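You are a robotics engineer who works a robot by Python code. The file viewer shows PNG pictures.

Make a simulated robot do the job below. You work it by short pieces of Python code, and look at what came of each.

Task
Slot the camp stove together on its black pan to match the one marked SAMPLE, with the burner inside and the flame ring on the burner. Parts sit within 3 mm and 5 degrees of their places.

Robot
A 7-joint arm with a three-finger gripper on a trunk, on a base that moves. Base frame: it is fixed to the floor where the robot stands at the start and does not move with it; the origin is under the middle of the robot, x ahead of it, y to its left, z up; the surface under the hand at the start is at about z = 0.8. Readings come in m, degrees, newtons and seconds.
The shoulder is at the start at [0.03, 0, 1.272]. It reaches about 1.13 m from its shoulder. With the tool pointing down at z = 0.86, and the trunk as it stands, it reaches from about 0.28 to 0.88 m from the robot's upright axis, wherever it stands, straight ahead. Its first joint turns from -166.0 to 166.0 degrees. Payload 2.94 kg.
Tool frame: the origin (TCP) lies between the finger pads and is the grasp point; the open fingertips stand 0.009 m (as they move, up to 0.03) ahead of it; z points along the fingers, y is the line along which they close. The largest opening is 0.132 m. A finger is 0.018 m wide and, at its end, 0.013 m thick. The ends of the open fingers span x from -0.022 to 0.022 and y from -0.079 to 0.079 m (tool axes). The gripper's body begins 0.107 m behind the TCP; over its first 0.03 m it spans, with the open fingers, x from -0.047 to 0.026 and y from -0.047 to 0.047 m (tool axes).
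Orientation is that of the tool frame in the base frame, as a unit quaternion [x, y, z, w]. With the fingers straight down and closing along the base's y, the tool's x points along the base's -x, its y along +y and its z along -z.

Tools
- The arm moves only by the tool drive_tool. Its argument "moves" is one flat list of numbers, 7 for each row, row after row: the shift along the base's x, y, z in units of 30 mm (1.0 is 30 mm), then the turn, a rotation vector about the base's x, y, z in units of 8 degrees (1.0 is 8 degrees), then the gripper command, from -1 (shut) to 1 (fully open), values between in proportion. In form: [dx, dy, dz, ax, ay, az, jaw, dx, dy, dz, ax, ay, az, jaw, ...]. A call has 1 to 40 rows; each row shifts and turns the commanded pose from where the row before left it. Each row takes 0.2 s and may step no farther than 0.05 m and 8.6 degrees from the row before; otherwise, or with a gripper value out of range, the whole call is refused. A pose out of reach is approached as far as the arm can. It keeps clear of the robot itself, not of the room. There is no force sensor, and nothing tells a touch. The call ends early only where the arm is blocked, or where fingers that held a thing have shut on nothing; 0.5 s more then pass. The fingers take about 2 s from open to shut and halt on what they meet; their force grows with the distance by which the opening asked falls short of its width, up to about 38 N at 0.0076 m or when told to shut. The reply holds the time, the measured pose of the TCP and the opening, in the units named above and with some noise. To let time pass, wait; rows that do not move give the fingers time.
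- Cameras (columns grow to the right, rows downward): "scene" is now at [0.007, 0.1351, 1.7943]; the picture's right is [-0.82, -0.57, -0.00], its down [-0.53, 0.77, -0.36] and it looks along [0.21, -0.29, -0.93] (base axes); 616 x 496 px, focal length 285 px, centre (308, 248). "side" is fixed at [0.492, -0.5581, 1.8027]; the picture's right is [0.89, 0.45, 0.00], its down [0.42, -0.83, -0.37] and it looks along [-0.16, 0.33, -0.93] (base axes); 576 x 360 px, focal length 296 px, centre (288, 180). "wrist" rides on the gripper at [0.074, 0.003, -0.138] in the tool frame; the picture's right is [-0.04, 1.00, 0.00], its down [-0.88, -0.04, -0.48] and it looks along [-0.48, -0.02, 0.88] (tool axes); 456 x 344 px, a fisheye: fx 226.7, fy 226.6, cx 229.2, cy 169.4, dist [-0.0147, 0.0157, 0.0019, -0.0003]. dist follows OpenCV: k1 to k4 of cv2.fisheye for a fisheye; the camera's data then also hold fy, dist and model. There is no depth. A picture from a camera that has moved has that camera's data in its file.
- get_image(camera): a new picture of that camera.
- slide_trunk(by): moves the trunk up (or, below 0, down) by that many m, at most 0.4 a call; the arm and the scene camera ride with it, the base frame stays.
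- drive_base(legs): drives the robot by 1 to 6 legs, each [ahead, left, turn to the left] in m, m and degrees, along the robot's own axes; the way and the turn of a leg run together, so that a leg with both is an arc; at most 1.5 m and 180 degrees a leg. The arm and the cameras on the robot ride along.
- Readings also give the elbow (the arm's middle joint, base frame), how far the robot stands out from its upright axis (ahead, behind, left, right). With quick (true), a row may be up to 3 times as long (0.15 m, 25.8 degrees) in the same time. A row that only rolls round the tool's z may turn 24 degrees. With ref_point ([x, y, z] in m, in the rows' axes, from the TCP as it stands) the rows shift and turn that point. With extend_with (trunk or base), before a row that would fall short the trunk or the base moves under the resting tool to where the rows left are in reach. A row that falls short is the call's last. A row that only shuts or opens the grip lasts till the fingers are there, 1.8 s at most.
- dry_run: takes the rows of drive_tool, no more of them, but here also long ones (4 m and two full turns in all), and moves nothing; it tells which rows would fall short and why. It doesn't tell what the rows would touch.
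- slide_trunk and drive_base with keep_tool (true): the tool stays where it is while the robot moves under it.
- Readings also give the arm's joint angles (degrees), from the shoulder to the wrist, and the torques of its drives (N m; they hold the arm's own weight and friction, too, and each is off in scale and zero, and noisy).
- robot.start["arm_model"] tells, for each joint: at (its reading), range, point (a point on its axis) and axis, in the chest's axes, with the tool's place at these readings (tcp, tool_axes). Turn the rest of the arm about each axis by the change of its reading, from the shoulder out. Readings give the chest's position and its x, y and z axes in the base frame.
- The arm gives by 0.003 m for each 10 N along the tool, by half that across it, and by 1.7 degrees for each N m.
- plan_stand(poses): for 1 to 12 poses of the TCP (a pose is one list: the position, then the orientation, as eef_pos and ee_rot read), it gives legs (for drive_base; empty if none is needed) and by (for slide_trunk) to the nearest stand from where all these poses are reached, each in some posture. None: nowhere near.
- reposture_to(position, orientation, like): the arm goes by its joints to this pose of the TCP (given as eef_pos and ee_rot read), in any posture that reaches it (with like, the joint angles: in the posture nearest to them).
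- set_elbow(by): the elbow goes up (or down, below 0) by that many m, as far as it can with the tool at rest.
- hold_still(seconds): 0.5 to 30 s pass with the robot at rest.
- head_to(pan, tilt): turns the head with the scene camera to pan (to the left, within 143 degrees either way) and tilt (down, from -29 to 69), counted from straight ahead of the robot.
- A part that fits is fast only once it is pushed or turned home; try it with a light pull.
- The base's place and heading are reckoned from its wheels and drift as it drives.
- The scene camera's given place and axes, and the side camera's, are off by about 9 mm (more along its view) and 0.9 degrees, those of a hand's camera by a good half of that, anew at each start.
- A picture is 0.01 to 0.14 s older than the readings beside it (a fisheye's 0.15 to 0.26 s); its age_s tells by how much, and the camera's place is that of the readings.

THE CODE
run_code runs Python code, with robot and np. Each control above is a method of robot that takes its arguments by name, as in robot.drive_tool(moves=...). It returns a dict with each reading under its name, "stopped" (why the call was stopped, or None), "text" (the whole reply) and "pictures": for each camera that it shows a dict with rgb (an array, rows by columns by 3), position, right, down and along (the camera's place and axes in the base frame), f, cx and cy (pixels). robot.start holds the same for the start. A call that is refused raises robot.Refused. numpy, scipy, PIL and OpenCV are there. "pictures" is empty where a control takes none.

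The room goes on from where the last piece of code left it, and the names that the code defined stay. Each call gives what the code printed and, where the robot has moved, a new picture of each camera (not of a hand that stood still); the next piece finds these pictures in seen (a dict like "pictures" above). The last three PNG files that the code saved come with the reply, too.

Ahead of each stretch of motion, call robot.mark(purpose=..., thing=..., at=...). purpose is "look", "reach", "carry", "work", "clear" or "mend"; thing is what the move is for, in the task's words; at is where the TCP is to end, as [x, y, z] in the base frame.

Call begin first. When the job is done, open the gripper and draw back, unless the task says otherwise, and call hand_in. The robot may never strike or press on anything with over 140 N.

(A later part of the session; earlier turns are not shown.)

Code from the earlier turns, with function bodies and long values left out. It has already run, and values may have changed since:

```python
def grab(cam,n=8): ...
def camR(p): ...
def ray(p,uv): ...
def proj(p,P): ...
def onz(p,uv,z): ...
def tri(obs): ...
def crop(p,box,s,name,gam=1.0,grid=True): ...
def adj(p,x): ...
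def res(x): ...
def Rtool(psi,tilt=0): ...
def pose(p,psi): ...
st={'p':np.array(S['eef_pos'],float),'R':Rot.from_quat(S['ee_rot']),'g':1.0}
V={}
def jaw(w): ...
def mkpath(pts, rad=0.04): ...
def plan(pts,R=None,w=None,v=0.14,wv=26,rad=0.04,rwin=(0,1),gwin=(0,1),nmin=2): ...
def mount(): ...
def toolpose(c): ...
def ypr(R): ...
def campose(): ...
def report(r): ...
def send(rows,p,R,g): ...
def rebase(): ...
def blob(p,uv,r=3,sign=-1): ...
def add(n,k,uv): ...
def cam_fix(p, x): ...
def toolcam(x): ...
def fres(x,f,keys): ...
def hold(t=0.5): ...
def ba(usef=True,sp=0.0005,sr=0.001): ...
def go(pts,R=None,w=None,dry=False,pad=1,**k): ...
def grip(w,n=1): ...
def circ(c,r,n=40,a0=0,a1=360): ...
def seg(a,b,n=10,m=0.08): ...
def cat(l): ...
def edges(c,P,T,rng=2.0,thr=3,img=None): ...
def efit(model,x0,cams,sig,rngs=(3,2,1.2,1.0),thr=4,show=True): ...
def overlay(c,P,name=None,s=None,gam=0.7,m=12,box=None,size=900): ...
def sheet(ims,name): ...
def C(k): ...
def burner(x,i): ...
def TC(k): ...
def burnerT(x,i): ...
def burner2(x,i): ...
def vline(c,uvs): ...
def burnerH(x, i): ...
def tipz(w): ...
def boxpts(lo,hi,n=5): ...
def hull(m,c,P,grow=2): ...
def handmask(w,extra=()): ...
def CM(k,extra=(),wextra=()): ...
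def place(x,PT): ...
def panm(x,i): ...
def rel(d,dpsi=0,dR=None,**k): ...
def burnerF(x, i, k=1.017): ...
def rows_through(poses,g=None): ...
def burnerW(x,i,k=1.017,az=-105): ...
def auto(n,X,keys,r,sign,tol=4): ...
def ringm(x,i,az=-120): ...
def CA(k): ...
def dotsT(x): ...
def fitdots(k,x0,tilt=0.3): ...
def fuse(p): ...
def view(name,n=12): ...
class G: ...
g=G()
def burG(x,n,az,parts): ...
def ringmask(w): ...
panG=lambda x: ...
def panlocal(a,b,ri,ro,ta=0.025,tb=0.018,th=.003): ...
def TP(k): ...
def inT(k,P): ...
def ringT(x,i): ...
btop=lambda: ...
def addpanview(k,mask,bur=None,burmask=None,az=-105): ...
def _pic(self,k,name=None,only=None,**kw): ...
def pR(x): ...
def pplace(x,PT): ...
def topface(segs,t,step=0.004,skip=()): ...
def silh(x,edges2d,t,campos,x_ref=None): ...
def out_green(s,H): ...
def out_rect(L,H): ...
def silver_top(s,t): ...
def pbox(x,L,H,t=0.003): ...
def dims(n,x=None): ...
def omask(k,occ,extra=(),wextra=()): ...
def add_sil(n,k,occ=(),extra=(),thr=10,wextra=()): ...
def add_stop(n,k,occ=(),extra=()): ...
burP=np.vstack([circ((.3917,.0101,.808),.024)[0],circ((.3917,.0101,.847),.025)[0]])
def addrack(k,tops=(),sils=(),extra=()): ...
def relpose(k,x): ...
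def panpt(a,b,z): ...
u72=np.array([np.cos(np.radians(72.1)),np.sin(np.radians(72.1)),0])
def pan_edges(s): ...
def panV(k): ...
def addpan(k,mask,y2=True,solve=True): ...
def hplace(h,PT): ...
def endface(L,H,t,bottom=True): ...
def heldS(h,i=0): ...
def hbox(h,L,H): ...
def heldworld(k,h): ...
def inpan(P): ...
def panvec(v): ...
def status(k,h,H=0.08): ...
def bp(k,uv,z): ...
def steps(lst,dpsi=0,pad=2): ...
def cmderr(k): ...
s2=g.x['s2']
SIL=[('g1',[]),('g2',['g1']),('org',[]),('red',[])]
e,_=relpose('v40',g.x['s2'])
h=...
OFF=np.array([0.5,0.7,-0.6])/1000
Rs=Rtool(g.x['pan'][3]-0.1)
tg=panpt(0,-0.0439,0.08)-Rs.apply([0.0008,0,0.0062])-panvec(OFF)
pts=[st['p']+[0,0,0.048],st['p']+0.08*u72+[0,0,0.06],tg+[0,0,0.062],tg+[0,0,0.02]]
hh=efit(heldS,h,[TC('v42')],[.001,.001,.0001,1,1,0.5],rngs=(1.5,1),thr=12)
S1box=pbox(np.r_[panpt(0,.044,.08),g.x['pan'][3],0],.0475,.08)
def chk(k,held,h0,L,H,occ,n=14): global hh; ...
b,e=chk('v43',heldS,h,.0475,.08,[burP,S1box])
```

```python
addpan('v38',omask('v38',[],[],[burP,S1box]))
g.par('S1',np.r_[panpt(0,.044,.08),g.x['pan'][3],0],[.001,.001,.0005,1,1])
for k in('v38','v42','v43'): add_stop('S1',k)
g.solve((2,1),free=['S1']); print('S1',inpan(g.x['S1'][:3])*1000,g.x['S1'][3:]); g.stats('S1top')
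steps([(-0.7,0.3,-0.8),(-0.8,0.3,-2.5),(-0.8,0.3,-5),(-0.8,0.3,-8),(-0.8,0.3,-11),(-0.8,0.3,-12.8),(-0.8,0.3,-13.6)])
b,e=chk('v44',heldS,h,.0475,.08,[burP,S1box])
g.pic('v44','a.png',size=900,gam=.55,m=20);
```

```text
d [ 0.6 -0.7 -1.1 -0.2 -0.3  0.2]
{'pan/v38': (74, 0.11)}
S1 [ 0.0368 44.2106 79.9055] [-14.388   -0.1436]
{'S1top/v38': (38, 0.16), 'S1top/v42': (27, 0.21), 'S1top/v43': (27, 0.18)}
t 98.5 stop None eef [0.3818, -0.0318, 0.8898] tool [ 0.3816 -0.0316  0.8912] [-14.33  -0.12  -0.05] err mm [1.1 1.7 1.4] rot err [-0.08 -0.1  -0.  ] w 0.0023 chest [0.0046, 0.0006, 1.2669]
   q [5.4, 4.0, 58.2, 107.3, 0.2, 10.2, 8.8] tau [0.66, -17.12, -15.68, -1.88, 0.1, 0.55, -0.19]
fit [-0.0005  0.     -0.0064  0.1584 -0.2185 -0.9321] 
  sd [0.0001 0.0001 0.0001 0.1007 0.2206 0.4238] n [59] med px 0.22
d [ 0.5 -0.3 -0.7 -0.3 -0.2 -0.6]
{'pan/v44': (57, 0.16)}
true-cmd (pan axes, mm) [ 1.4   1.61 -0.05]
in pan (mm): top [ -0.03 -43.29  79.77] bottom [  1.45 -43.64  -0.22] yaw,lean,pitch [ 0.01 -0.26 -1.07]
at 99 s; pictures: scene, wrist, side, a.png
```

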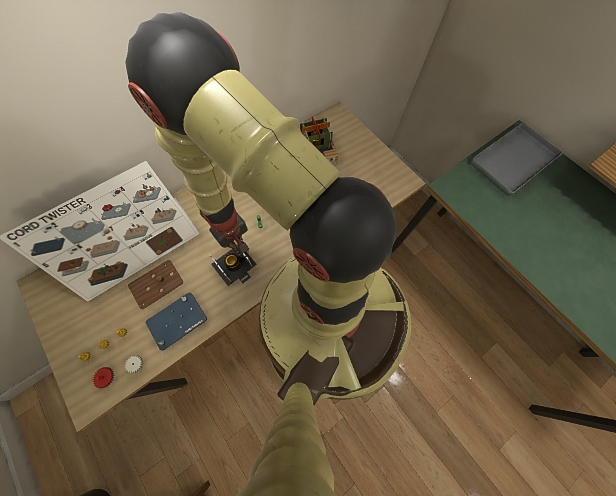

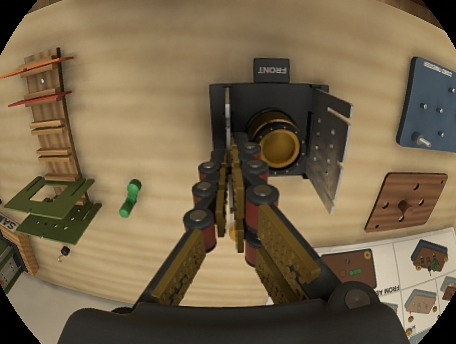

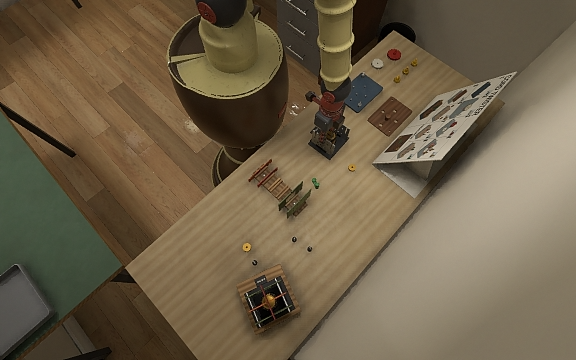

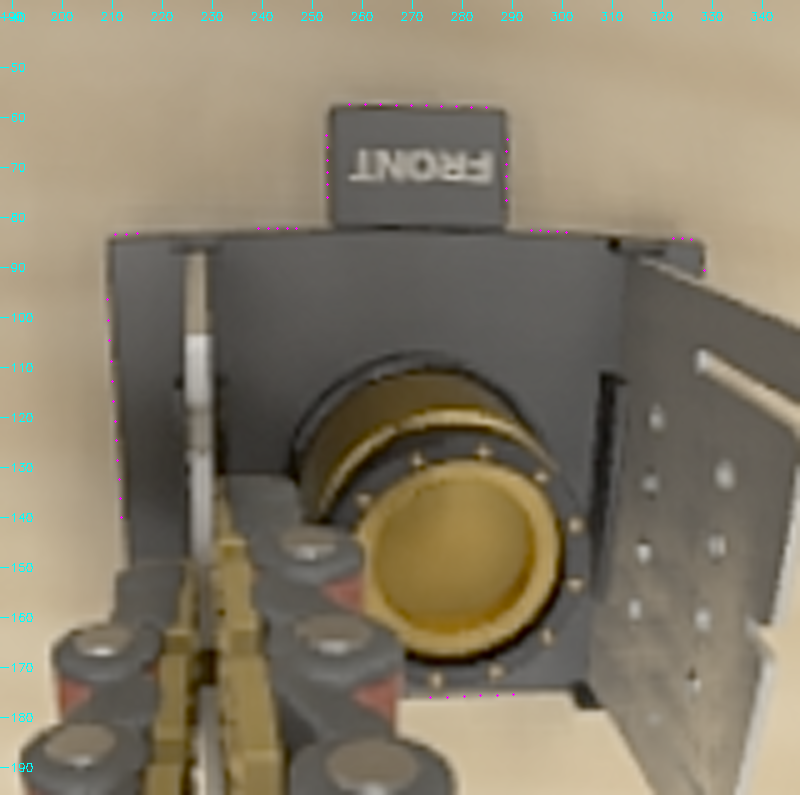

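```python
robot.mark(purpose='clear',thing='second silver side wall',at=[float(a) for a in st['p']+[0,0,0.04]])
grip(0.021)
rel([0,0,0.04],v=0.06,pad=2)
view('v45',12)
g1=g.x['g1']; robot.mark(purpose='reach',thing='green front wall with the window',at=[float(g1[0]),float(g1[1]),0.894])
go([st['p']+[-0.002,-0.02,0.018],(g1[0],g1[1],0.948),(g1[0]-0.0008,g1[1]-0.0003,0.925)],Rtool(72.1),v=0.13,rwin=(0.05,0.9),pad=2,rad=0.025)
SIL=[('g2',[]),('org',[]),('red',[])]
view('v46',12); g.solve((4,2.5,1.5,1),free=['org','red','bar']); addrack('v46',[],SIL); g.solve((2,1.5,1),free=['org','red','bar']); g.show('org','red','bar'); print(relpose('v46',g.x['g1'])); cmderr('v46')
S2box=pbox(np.r_[panpt(0,-.044,.08),g.x['pan'][3],0],.0475,.08)
addpan('v45',omask('v45',[],[],[burP,S1box,S2box]))
g.par('S2',np.r_[panpt(0,-.044,.08),g.x['pan'][3],0],[.001,.001,.0005,1,1]); add_stop('S2','v45'); add_stop('S1','v45')
g.solve((2,1),free=['S1','S2','d_v45'])
for n in('S1','S2'): print(n,inpan(g.x[n][:3])*1000,g.x[n][3:])
def onplate(k,x,uv):
    c=g.cam(k); Rp=pR(x); o=Rp.inv().apply(c['position']-x[:3]); d=Rp.inv().apply(ray(c,uv)); return np.round((o+d*(-o[1]/d[:,1])[:,None])[:,[0,2]]*1000,1)
print('silver holes',onplate('v44',g.x['S1'],[(332.6,131),(331,145.5),(328,160),(326.7,173),(319,120),(317.8,133),(316.4,146.7),(314.6,158.3),(338,162.5),(328,108)]).tolist())
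print('window',onplate('v29',g.x['g1'],[(135.8,132),(148.5,121),(155.5,161),(145.5,180.5)]).tolist())
print('back holes',onplate('v28',g.x['g2'],[(114.5,125.8),(118.5,142),(122.3,158),(126.3,174),(129.5,117),(137,159.5)]).tolist())
g.pic('v45','a.png',size=1000,gam=.55); g.pic('v46','b.png',size=1200,gam=.8);
```

```text
t 99.3 stop None eef [0.3813, -0.0316, 0.8898] tool [ 0.3812 -0.0315  0.8912] [-14.32  -0.07  -0.11] err mm [0.7 1.9 1.4] rot err [-0.13 -0.04  0.  ] w 0.021 chest [0.0044, 0.0007, 1.2669]
   q [5.3, 4.0, 58.2, 107.4, -0.1, 10.2, 9.1] tau [0.63, -17.59, -16.71, -3.64, 0.07, -0.11, -0.11]
t 100.6 stop None eef [0.3816, -0.032, 0.93] tool [ 0.3816 -0.0326  0.9304] [-14.34   0.05  -0.04] err mm [1.2 0.7 0.5] rot err [-0.03  0.06 -0.02] w 0.021 chest [0.004, 0.0007, 1.2669]
   q [5.3, -0.9, 55.1, 110.9, -0.1, 14.6, 9.0] tau [0.93, -16.07, -17.22, -4.58, -0.07, 0.04, -0.09]
t 105.3 stop None eef [0.368, -0.2657, 0.9253] tool [ 0.3676 -0.2651  0.9251] [72.22 -0.14 -0.01] err mm [0.9 1.1 0.1] rot err [ 0.13 -0.05  0.12] w 0.021 chest [0.0035, -0.0018, 1.267]
   q [38.5, 8.0, 51.1, 100.8, 0.5, 20.0, -111.2] tau [0.28, -21.12, -18.23, -4.72, 0.1, 0.03, -0.11]
d [-0.2 -0.4  0.2 -0.5  0.3  0.9]
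{'g2sil/v46': (29, 0.11), 'orgsil/v46': (29, 0.11), 'redsil/v46': (29, 0.2)}
org [ 0.2245 -0.2216  0.8342 72.2232  1.9354] sd [0.0001 0.0002 0.0003 0.0556 0.3405]
red [ 0.2605 -0.2332  0.8338 72.3482  3.847 ] sd [0.0001 0.0002 0.0003 0.0636 0.2349]
bar [0.0557 0.0479 0.0213] sd [0.0001 0.0002 0.0003]
(array([ 0.0001, -0.    ,  0.0373]), array([ 0.23, -0.12,  0.01]))
true-cmd (pan axes, mm) [0.69 0.47 0.39]
d [ 0.3  0.3 -0.7  0.2 -0.1 -0.1]
{'pan/v45': (56, 0.19)}
S1 [ 0.0901 44.223  79.8623] [-14.3405  -0.4025]
S2 [ -0.5322 -43.3968  79.8295] [-14.101   -0.0047]
silver holes [[-20.0, -25.8], [-7.2, -24.9], [7.2, -26.3], [19.3, -24.3], [-20.3, -57.7], [-7.1, -57.3], [7.2, -56.7], [20.3, -57.3], [0.4, -7.5], [-36.5, -39.9]]
window [[-23.5, -26.3], [-23.3, -59.7], [19.8, -60.3], [22.4, -25.4]]
back holes [[-27.2, -23.8], [-9.1, -25.1], [9.3, -25.3], [28.6, -25.3], [-25.6, -62.6], [27.9, -60.7]]
at 105 s; pictures: scene, wrist, side, a.png, b.png
```

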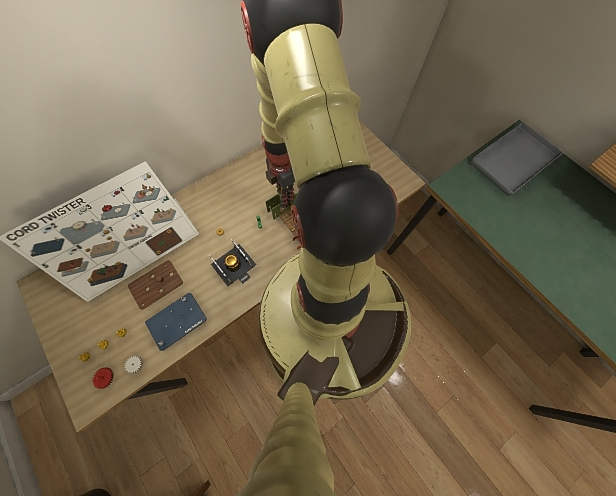

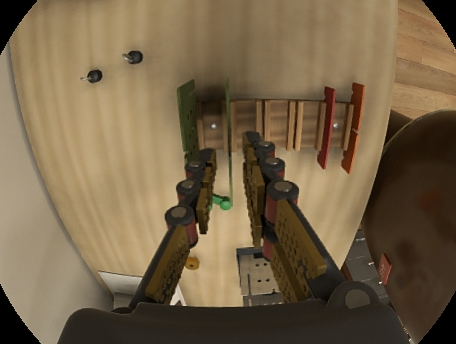

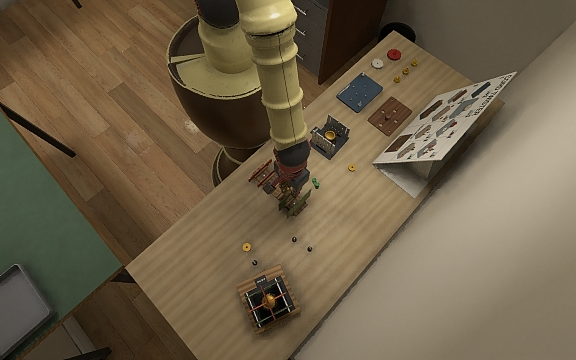

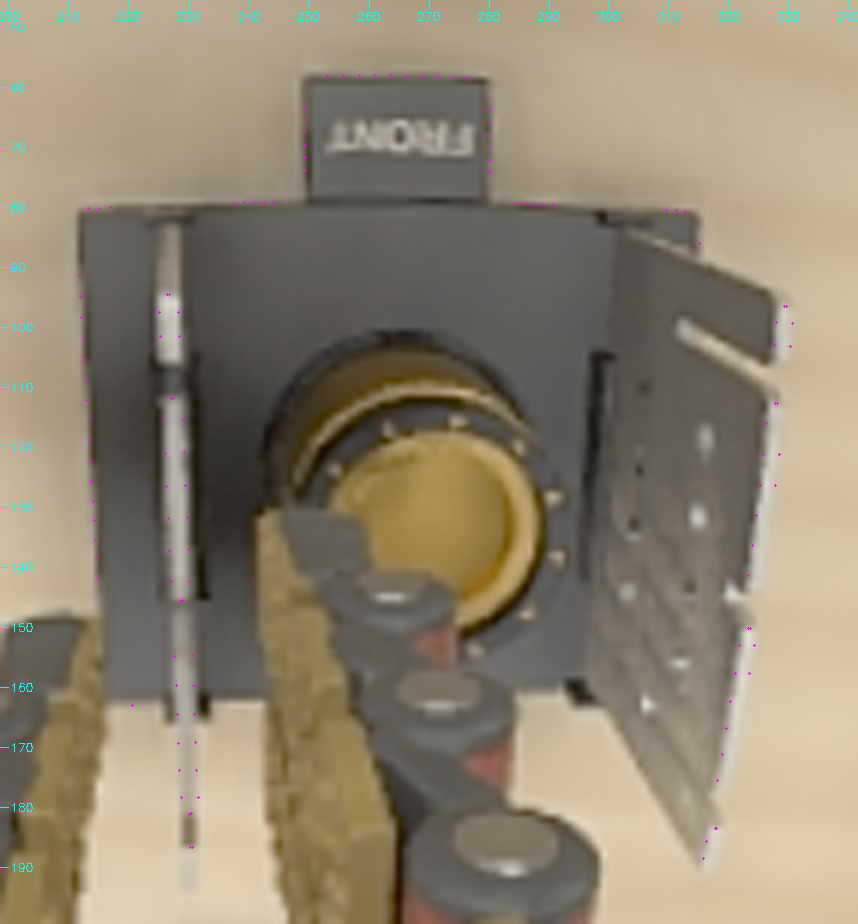

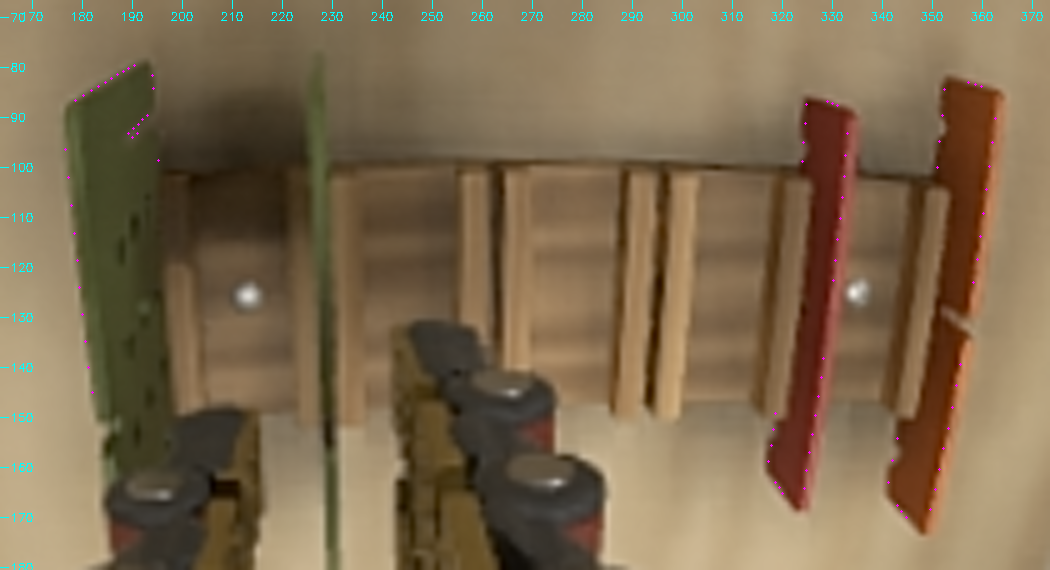

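```python
def green_top(s,t,H=0.08): return cat([topface([(-s[0],-.003),(.003,s[0])],t,skip=(0,1,2)),endface(s[0],H,t)])
def add_gtop(n,k,occ=(),extra=()): g.edge(n+'top',k,lambda x:pplace(x[n],green_top(x['gs'],x['t'][0])),[n,'t','gs'],omask(k,occ,extra),thr=10)
def heldG(h,i=0): return hplace(h,green_top(g.x['gs'],0.0025))
go([(g1[0]-0.0008,g1[1]-0.0003,0.894)],Rtool(72.05),v=0.05,pad=2)
view('v47',12); add_gtop('g1','v47'); addrack('v47',[],SIL); e,_=relpose('v47',g.x['g1']); print(e,_)
h=np.array([-e[0],e[1],-e[2],0,0,0]); hh=efit(heldG,h,[TC('v47')],[.001,.001,.0005,1,1,0.2],rngs=(1.5,1),thr=12)
g.pic('v47','a.png',size=1200,gam=.8);
```

```text
t 106.6 stop None eef [0.3676, -0.2652, 0.8951] tool [ 0.3687 -0.2647  0.8932] [72.28 -0.12  0.06] err mm [ 2.   1.5 -0.8] rot err [0.14 0.02 0.23] w 0.021 chest [0.0036, -0.0019, 1.267]
   q [38.3, 11.5, 52.8, 98.6, 0.6, 17.0, -111.2] tau [0.44, -21.77, -18.14, -4.33, -0.08, -0.09, -0.13]
d [ 0.4 -0.1  0.   0.3  2.1  0.3]
{'g1top/v47': (48, 0.2), 'g2sil/v47': (26, 0.13), 'orgsil/v47': (29, 0.24), 'redsil/v47': (29, 0.25)}
[0.0011 0.0003 0.0061] [ 0.2  -0.12  0.16]
fit [-0.001   0.0004 -0.0061 -0.1511 -0.2535  0.0142] 
  sd [0.0003 0.0001 0.0005 0.0924 0.175  0.1945] n [47] med px 0.17
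at 107 s; pictures: scene, wrist, side, a.png
```

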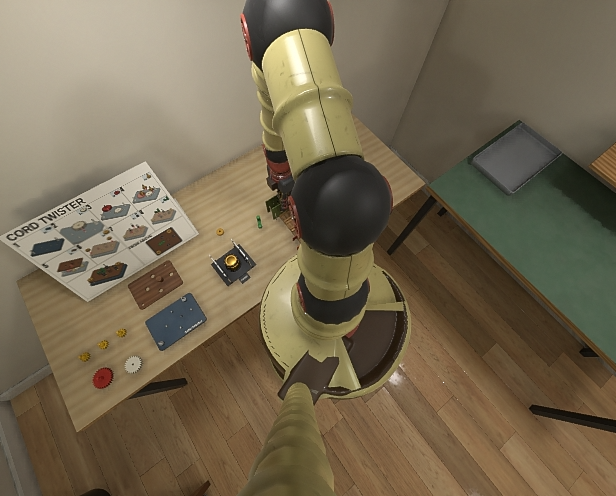

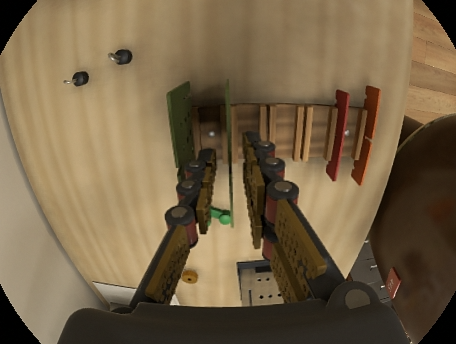

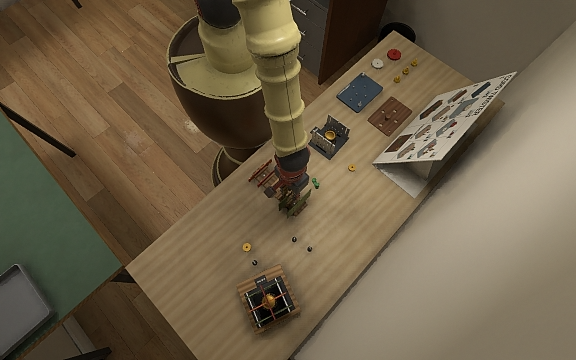

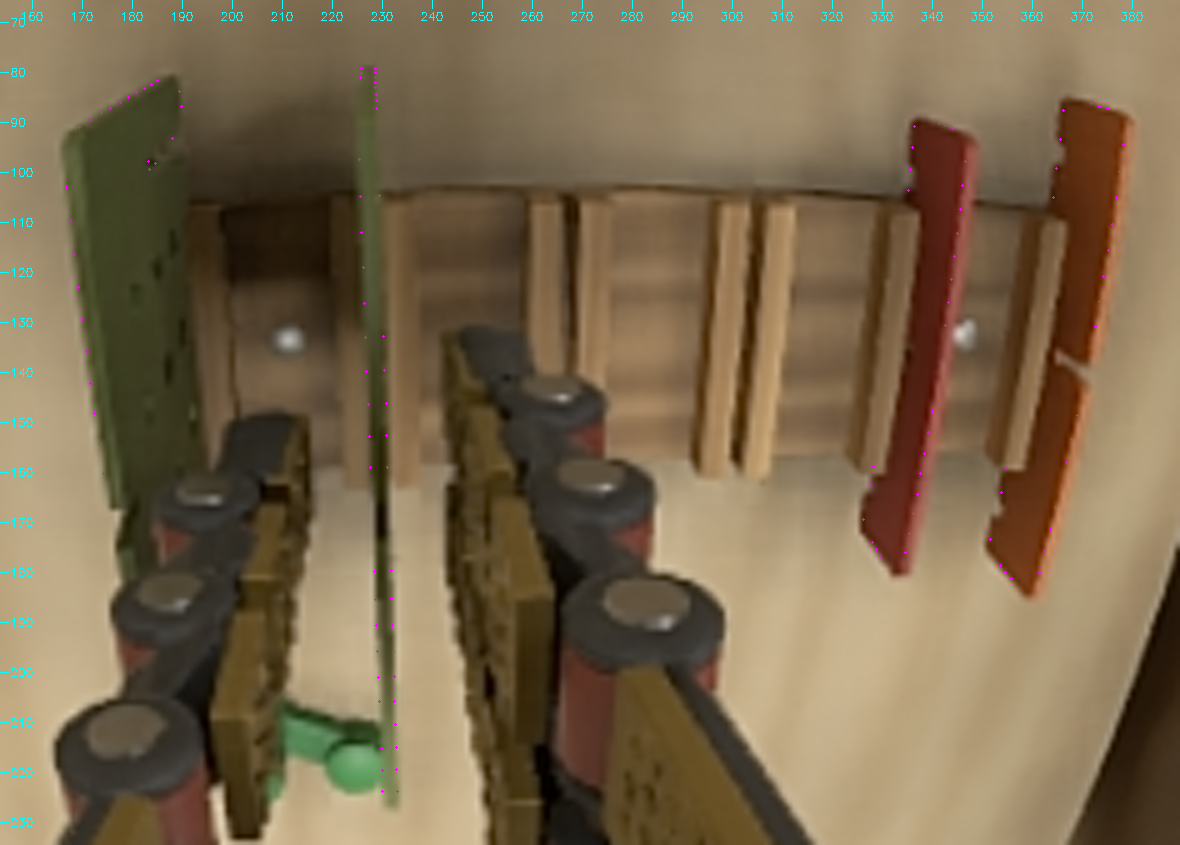

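```python
grip(0.0,2); view('v48',12); addrack('v48',[],SIL); e,_=relpose('v48',g.x['g1']); print(e,_)
h=np.array([-e[0],0,-e[2],0,0,0]); hh=efit(heldG,h,[TC('v48')],[.001,.001,.0005,1,1,0.2],rngs=(1.5,1),thr=12); h[[0,2]]=hh[[0,2]]
OFF=np.array([0.0,1.0,-0.6])/1000
Rs=Rtool(g.x['pan'][3]+90-0.4); tg=panpt(-0.0362,0.0003,0.08)-Rs.apply([-h[0],0,-h[2]])-panvec(OFF); print(tg)
robot.mark(purpose='carry',thing='green front wall with the window',at=[float(a) for a in tg])
pts=[st['p']+[0,0,0.085],tg+[0,0,0.112],tg+[0,0,0.089]]
go(pts,Rs,v=0.11,rwin=(0.3,0.9),pad=2,rad=0.035)
b,e=chk('v49',heldG,h,.057,.08,[burP,S1box,S2box])
g.pic('v49','a.png',size=1100,gam=.55,m=50);
```

```text
t 108.0 stop None eef [0.3683, -0.2643, 0.8937] tool [ 0.3673 -0.2654  0.8937] [72.26 -0.18  0.06] err mm [ 0.6  0.9 -0.3] rot err [0.19 0.   0.21] w 0.0027 chest [0.0036, -0.0019, 1.267]
   q [38.4, 11.7, 52.7, 98.5, 0.6, 17.0, -111.3] tau [0.81, -21.38, -18.69, -4.5, -0.02, 0.06, -0.15]
d [ 0.2 -0.5  0.5 -0.4  0.7  1.3]
{'g2sil/v48': (33, 0.09), 'orgsil/v48': (30, 0.24), 'redsil/v48': (28, 0.18)}
[0.0007 0.0001 0.006 ] [ 0.24 -0.17  0.12]
fit [-0.001  -0.0001 -0.0068  0.0876  0.5308 -0.0257] 
  sd [0.0003 0.0001 0.0004 0.1017 0.1638 0.1932] n [44] med px 0.15
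[0.3574 0.0191 0.891 ]
t 112.8 stop None eef [0.358, 0.0198, 0.9803] tool [0.3592 0.0199 0.9809] [75.39  0.08  0.12] err mm [1.8 0.7 0.9] rot err [-0.04  0.14  0.01] w 0.0027 chest [0.0038, 0.0019, 1.2671]
   q [-3.4, -7.8, 50.5, 118.1, 0.0, 19.2, -72.0] tau [1.03, -13.68, -16.62, -5.23, 0.01, -0.02, -0.07]
fit [-0.0008  0.0001 -0.0068  0.0563 -0.0921  0.1224] 
  sd [0.0005 0.0001 0.0001 0.0863 0.2771 0.4701] n [43] med px 0.19
d [ 0.5  1.3 -1.1  0.9 -0.4 -0.3]
{'pan/v49': (63, 0.12)}
true-cmd (pan axes, mm) [ 1.21  2.48 -0.52]
in pan (mm): top [-35.07   1.97 169.08] bottom [-35.13   1.81  89.08] yaw,lean,pitch [89.68  0.04  0.12]
at 113 s; pictures: scene, wrist, side, a.png
```

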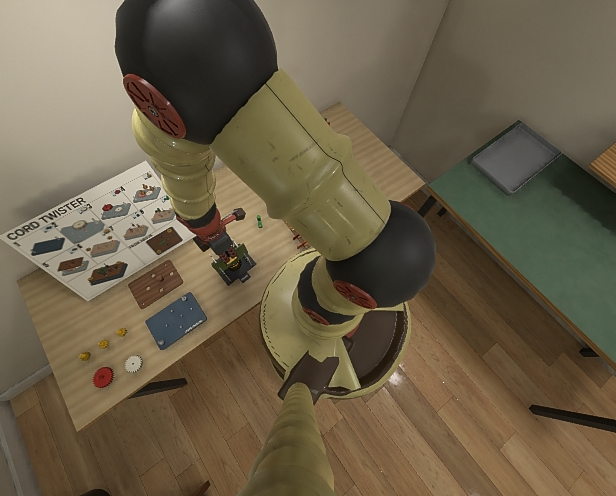

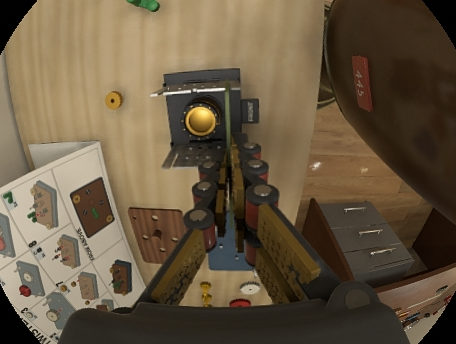

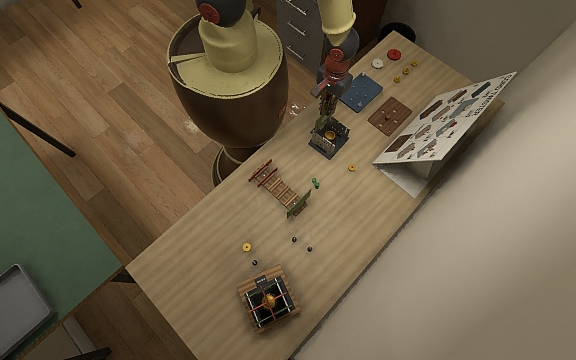

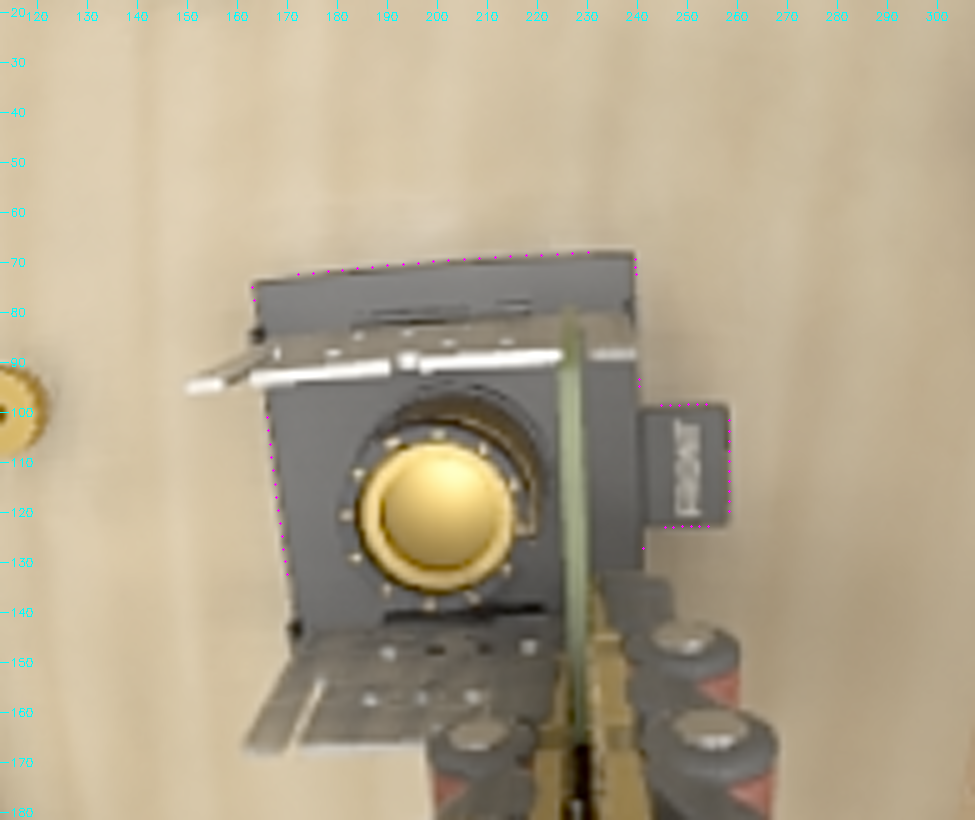

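```python
def out_silver(s,H):
    L,us,ws,wn=s[:4]; w=.0018
    return [((-L,0),(-us-.004,0),2),((-us+.004,0),(-.004,0),6),((.004,0),(us-.004,0),6),((us+.004,0),(L,0),2),((L,0),(L,-H+.012),10),((-L,-H+.012),(-L,0),10),
      ((us+w,-.038),(us+w,-.006),5),((us-w,-.006),(us-w,-.038),5),((-us+w,-.038),(-us+w,-.006),5),((-us-w,-.006),(-us-w,-.038),5)]
def add_ssil(n,k,extra=(),wextra=(),thr=10):
    cp=g.cam(k)['position']; xr_=g.x[n].copy(); o=lambda x:out_silver(x['ss'],.08); o0=o(g.x)
    g.edge(n+'sil',k,lambda x:silh(x[n],list(zip(o(x),o0)),x['t'][0],cp,xr_),[n,'t','ss'],omask(k,[],extra,wextra),thr=thr)
def add_stop2(n,k,extra=(),wextra=()): g.edge(n+'top',k,lambda x:pplace(x[n],silver_top(x['ss'],x['tw'][0])),[n,'tw','ss'],omask(k,[],extra,wextra),thr=25)
def walls(k,ex):
    add_stop2('S2',k,ex); add_ssil('S1',k,ex); g.solve((1.5,1),free=['S1','S2','d_'+k]); g.stats(k)
    for n in('S1','S2'): print(n,np.round(inpan(g.x[n][:3])*1000,2),g.x[n][3:])
walls('v49',[hbox(hh,.057,.08)]); status('v49',hh)
d=panvec([-0.0008,-0.0003,-0.044]); rel([[d[0],d[1],-0.006],d],dpsi=0.05,v=0.04,pad=2,rad=0.003)
b,e=chk('v50',heldG,h,.057,.08,[burP,S1box,S2box]); walls('v50',[hbox(hh,.057,.08)]); b,e=status('v50',hh)
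g.pic('v50','a.png',size=1100,gam=.55,m=20);
```

```text
{'pan/v49': (63, 0.13), 'S2top/v49': (42, 0.12), 'S1sil/v49': (20, 0.3)}
S1 [ 0.08 44.21 79.88] [-14.3811  -0.9394]
S2 [ -0.55 -43.42  79.74] [-14.2062   0.0048]
in pan (mm): top [-35.04   2.08 169.29] bottom [-35.11   1.88  89.29] yaw,lean,pitch [89.7   0.05  0.14]
t 114.5 stop None eef [0.3564, 0.0203, 0.9361] tool [0.3572 0.0189 0.9357] [75.36  0.17  0.14] err mm [ 0.7 -0.1 -0.3] rot err [-0.12  0.18 -0.07] w 0.0027 chest [0.004, 0.0019, 1.2671]
   q [-3.4, -3.0, 54.6, 115.2, -0.2, 13.2, -71.8] tau [0.97, -15.26, -16.67, -3.81, 0.04, 0.1, -0.22]
fit [-0.0009 -0.     -0.0068 -0.055  -0.0671  0.0973] 
  sd [0.0005 0.0001 0.0001 0.0854 0.1768 0.3928] n [53] med px 0.21
d [ 0.6  0.3 -1.1  0.2 -0.2 -0.7]
{'pan/v50': (59, 0.2)}
true-cmd (pan axes, mm) [ 0.68  1.13 -1.18]
in pan (mm): top [-36.33   0.21 124.43] bottom [-36.39  -0.1   44.43] yaw,lean,pitch [89.53  0.04  0.22]
{'pan/v50': (59, 0.19), 'S2top/v50': (44, 0.15), 'S1sil/v50': (19, 0.27)}
S1 [ 0.07 44.2  79.88] [-14.381   -1.3714]
S2 [ -0.59 -43.41  79.77] [-14.1964   0.0443]
in pan (mm): top [-36.31   0.15 124.52] bottom [-36.38  -0.14  44.52] yaw,lean,pitch [89.55  0.05  0.21]
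at 115 s; pictures: scene, wrist, side, a.png
```

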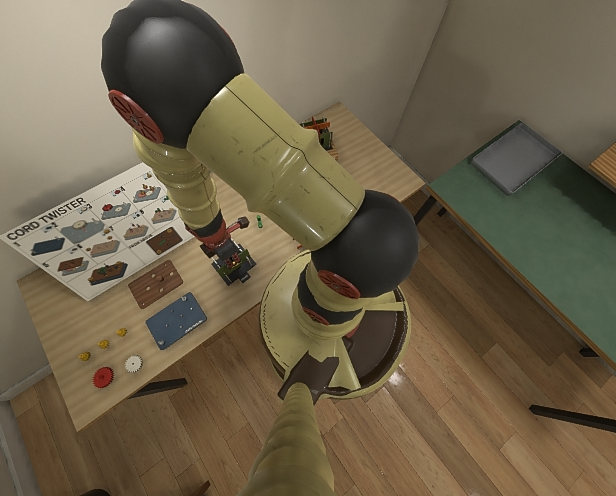

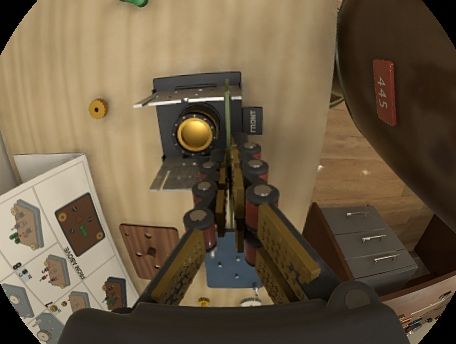

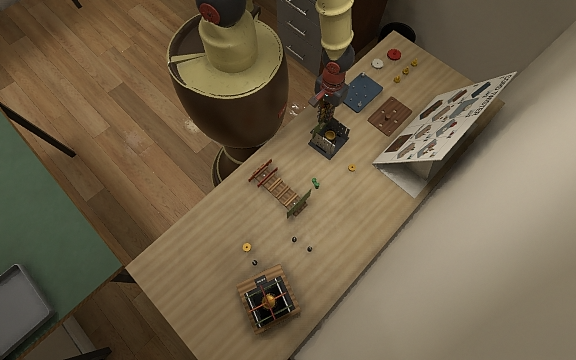

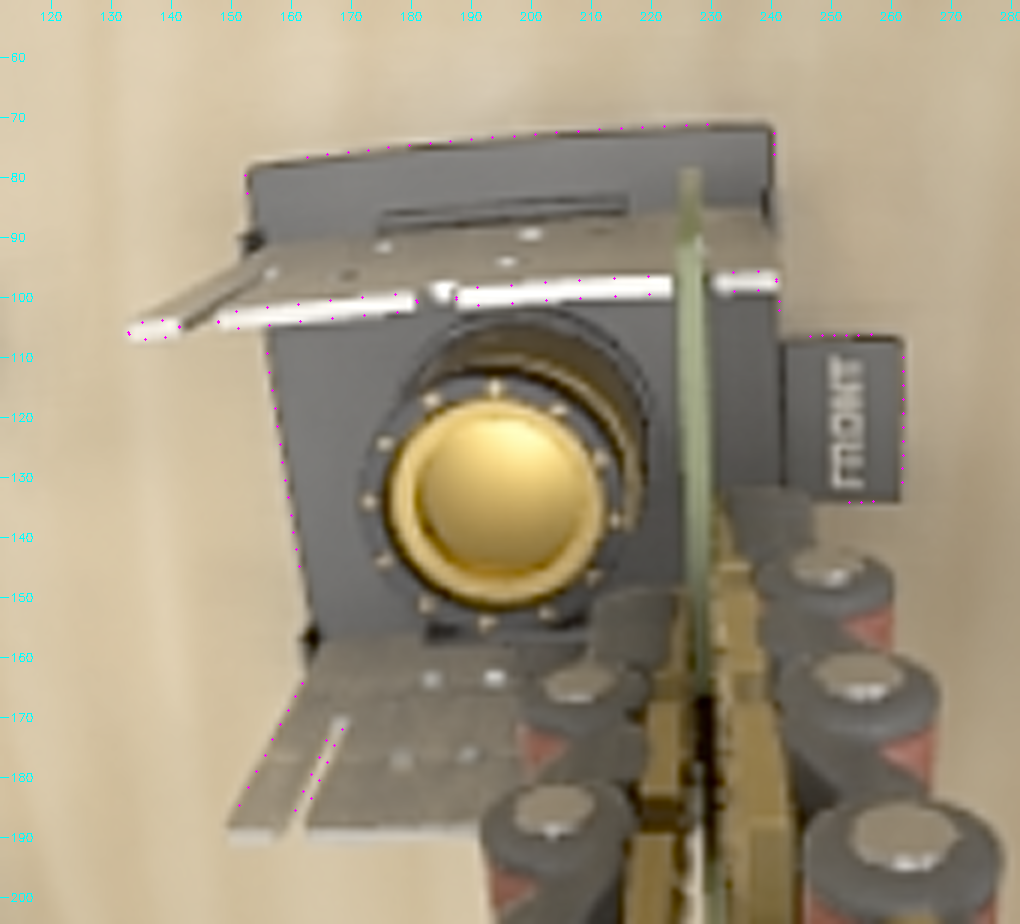

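```python
rel([panvec([0,0.0002,-0.012])],v=0.015,pad=2)
b,e=chk('v51',heldG,h,.057,.08,[burP,S1box,S2box])
if b[2]<0.0338 and abs(b[0]+0.0362)<0.001 and abs(b[1])<0.0012:
    rel([panvec([(-0.0362-b[0])*0.7,(0.0001-b[1])*0.7,-(b[2]+0.001)])],v=0.022,pad=2)
    b,e=chk('v52',heldG,h,.057,.08,[burP,S1box,S2box]); g.pic('v52','a.png',size=1100,gam=.55,m=40)
```

```text
t 116.0 stop None eef [0.3574, 0.0216, 0.924] tool [0.3581 0.02   0.9245] [75.4   0.1   0.17] err mm [1.6 0.8 0.5] rot err [-0.05  0.19 -0.03] w 0.0027 chest [0.0041, 0.0018, 1.2671]
   q [-3.5, -1.5, 55.6, 114.1, -0.2, 11.8, -71.6] tau [0.78, -15.55, -16.76, -3.99, 0.02, 0.01, -0.16]
fit [-0.0015  0.     -0.0068 -0.0297  0.0051 -0.2364] 
  sd [0.0005 0.0001 0.0001 0.0846 0.1797 0.4419] n [52] med px 0.2
d [-0.4 -0.2 -0.5 -0.2  0.5 -0.3]
{'pan/v51': (57, 0.18)}
true-cmd (pan axes, mm) [ 0.4   1.56 -0.28]
in pan (mm): top [-36.66   0.27 113.31] bottom [-36.88   0.44  33.31] yaw,lean,pitch [89.6   0.16 -0.12]
t 118.1 stop None eef [0.3587, 0.0199, 0.8904] tool [0.3578 0.0197 0.8898] [75.36  0.14  0.2 ] err mm [0.8 0.9 0.1] rot err [-0.08  0.23 -0.07] w 0.0027 chest [0.0043, 0.0018, 1.2671]
   q [-3.4, 2.8, 58.3, 110.9, -0.2, 8.0, -71.7] tau [0.38, -16.76, -16.37, -2.97, 0.03, 0.02, -0.19]
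fit [-0.0011 -0.0001 -0.0068 -0.1377  0.1436 -0.0374] 
  sd [0.0005 0.0001 0.0001 0.0898 0.1601 0.3958] n [50] med px 0.21
d [-0.2  0.1 -0.5 -0.1  0.2  0.1]
{'pan/v52': (54, 0.12)}
true-cmd (pan axes, mm) [ 0.83  1.29 -0.08]
in pan (mm): top [-35.65   0.11  79.2 ] bottom [-36.13   0.02  -0.8 ] yaw,lean,pitch [89.45  0.34  0.06]
at 118 s; pictures: scene, wrist, side, a.png
```

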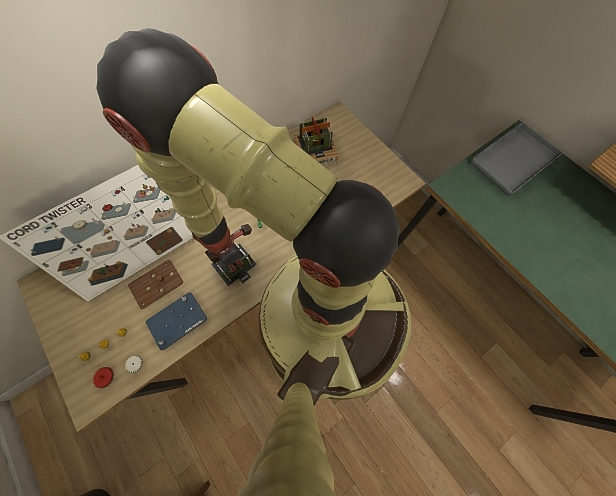

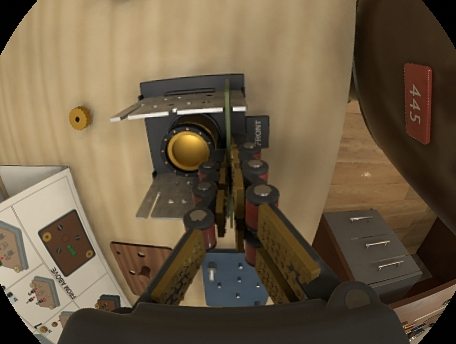

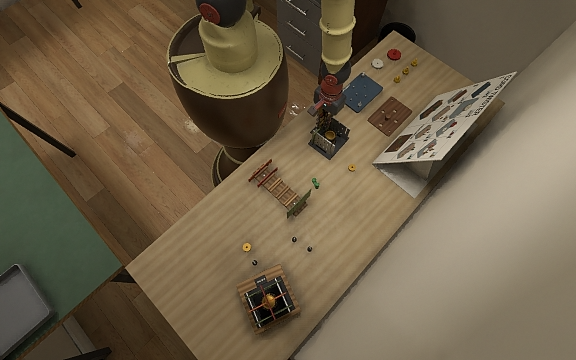

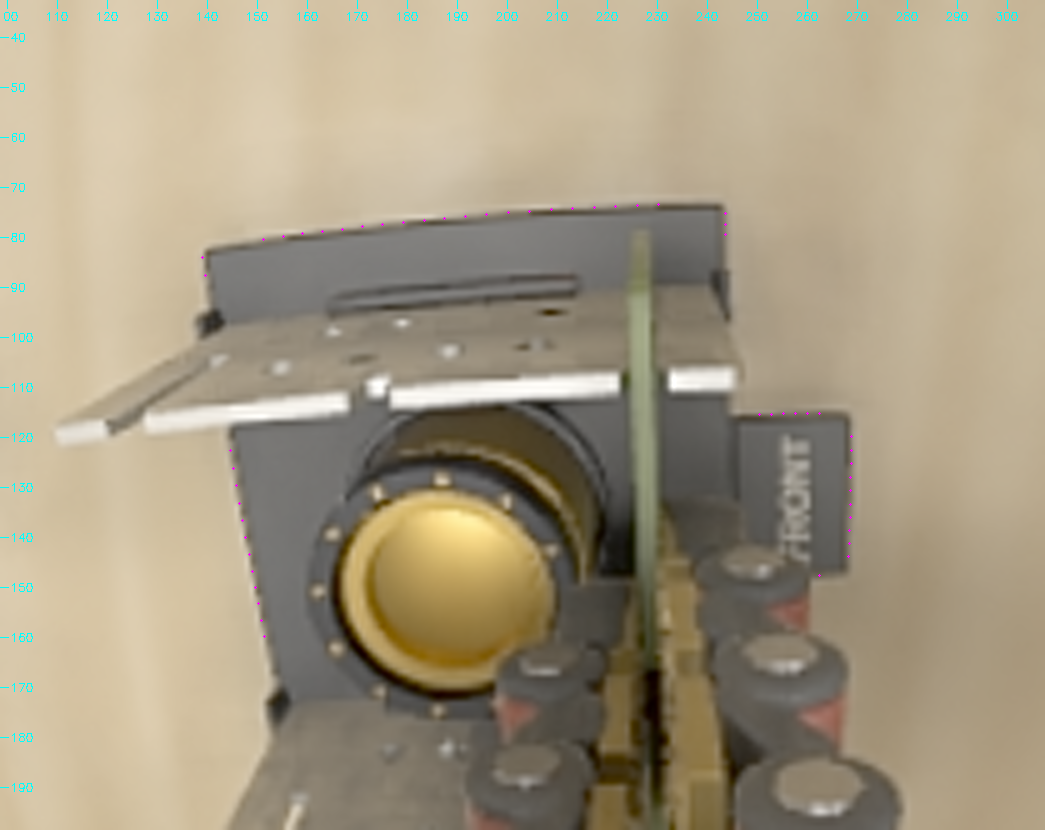

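```python
steps([(0,0,-1.5)],pad=1)
robot.mark(purpose='clear',thing='green front wall with the window',at=[float(a) for a in st['p']+[0,0,0.04]])
grip(0.021)
rel([0,0,0.042],v=0.06,pad=2)
view('v53',12)
g2=g.x['g2']; robot.mark(purpose='reach',thing='green back wall',at=[float(g2[0]),float(g2[1]),0.894])
go([st['p']+[0.002,-0.02,0.018],(g2[0],g2[1],0.948),(g2[0]-0.001,g2[1]-0.0005,0.925)],Rtool(72.0),v=0.13,rwin=(0.05,0.9),pad=2,rad=0.025)
view('v54',12); add_gtop('g2','v54'); addrack('v54'); e,_=relpose('v54',g.x['g2']); print(e,_); cmderr('v54')
if abs(e[1])<0.003:
    go([(g2[0]-0.001,g2[1]-0.0005,0.894)],Rtool(72.0),v=0.05,pad=2)
    view('v55',12); add_gtop('g2','v55'); addrack('v55'); e,_=relpose('v55',g.x['g2']); print(e,_); cmderr('v55')
    crop(V['v55'],(200,70,420,240),6,'b.png',.8)
crop(V['v53'],(120,55,290,215),7,'a.png',.55);
```

```text
t 118.6 stop None eef [0.3587, 0.0197, 0.8903] tool [0.359  0.0204 0.8891] [75.38  0.03  0.06] err mm [2.  1.5 0.9] rot err [-0.01  0.07 -0.04] w 0.0027 chest [0.0043, 0.0002, 1.2668]
   q [-3.3, 2.9, 58.4, 110.8, 0.6, 7.9, -72.7] tau [0.34, -15.28, -15.83, -2.95, -0.04, -0.02, -0.12]
t 119.6 stop None eef [0.3586, 0.0194, 0.8884] tool [0.3588 0.0202 0.888 ] [75.34  0.05  0.25] err mm [ 1.8  1.3 -0.2] rot err [ 0.01  0.26 -0.09] w 0.0209 chest [0.0049, 0.0017, 1.267]
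   q [-3.3, 3.0, 58.4, 110.7, 0.3, 7.8, -72.4] tau [1.21, -16.77, -16.49, -2.41, -0.11, -0.01, -0.04]
t 120.9 stop None eef [0.3586, 0.0199, 0.9301] tool [0.3596 0.02   0.9305] [75.35  0.06  0.12] err mm [2.7 1.1 0.3] rot err [-0.03  0.13 -0.07] w 0.0209 chest [0.0047, 0.0016, 1.267]
   q [-3.3, -2.1, 54.8, 114.6, 0.2, 12.7, -72.2] tau [0.54, -15.0, -16.35, -3.81, -0.2, 0.08, -0.11]
t 124.7 stop None eef [0.4026, -0.2764, 0.9244] tool [ 0.4026 -0.2769  0.9249] [72.01  0.16 -0.01] err mm [ 0.   1.1 -0.1] rot err [-0.16  0.04  0.01] w 0.0209 chest [0.0041, -0.0029, 1.2682]
   q [36.6, 12.0, 48.5, 96.7, 0.0, 22.5, -108.6] tau [0.63, -22.42, -19.26, -6.21, 0.0, 0.03, -0.18]
d [ 0.3 -0.4 -1.3 -0.4  0.2 -0.9]
{'g2top/v54': (54, 0.21)}
[ 0.0001 -0.0007  0.0352] [-0.15  0.16  0.03]
true-cmd (pan axes, mm) [ 0.15  0.95 -1.74]
t 125.9 stop None eef [0.4018, -0.277, 0.8925] tool [ 0.4035 -0.2774  0.8929] [72.07  0.01 -0.03] err mm [ 0.9  0.7 -1.1] rot err [-0.02 -0.02  0.07] w 0.0209 chest [0.0043, -0.0032, 1.2682]
   q [36.8, 15.6, 50.0, 94.6, 0.1, 19.6, -108.8] tau [0.14, -22.62, -18.65, -5.95, -0.12, 0.0, -0.03]
d [ 0.3  0.5  1.3  0.8  0.9 -1.3]
{'g2top/v55': (54, 0.31)}
[ 0.0007 -0.0011  0.0059] [-0.13 -0.02  0.05]
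true-cmd (pan axes, mm) [-0.18  1.49 -0.03]
at 126 s; pictures: scene, wrist, side, b.png, a.png
```

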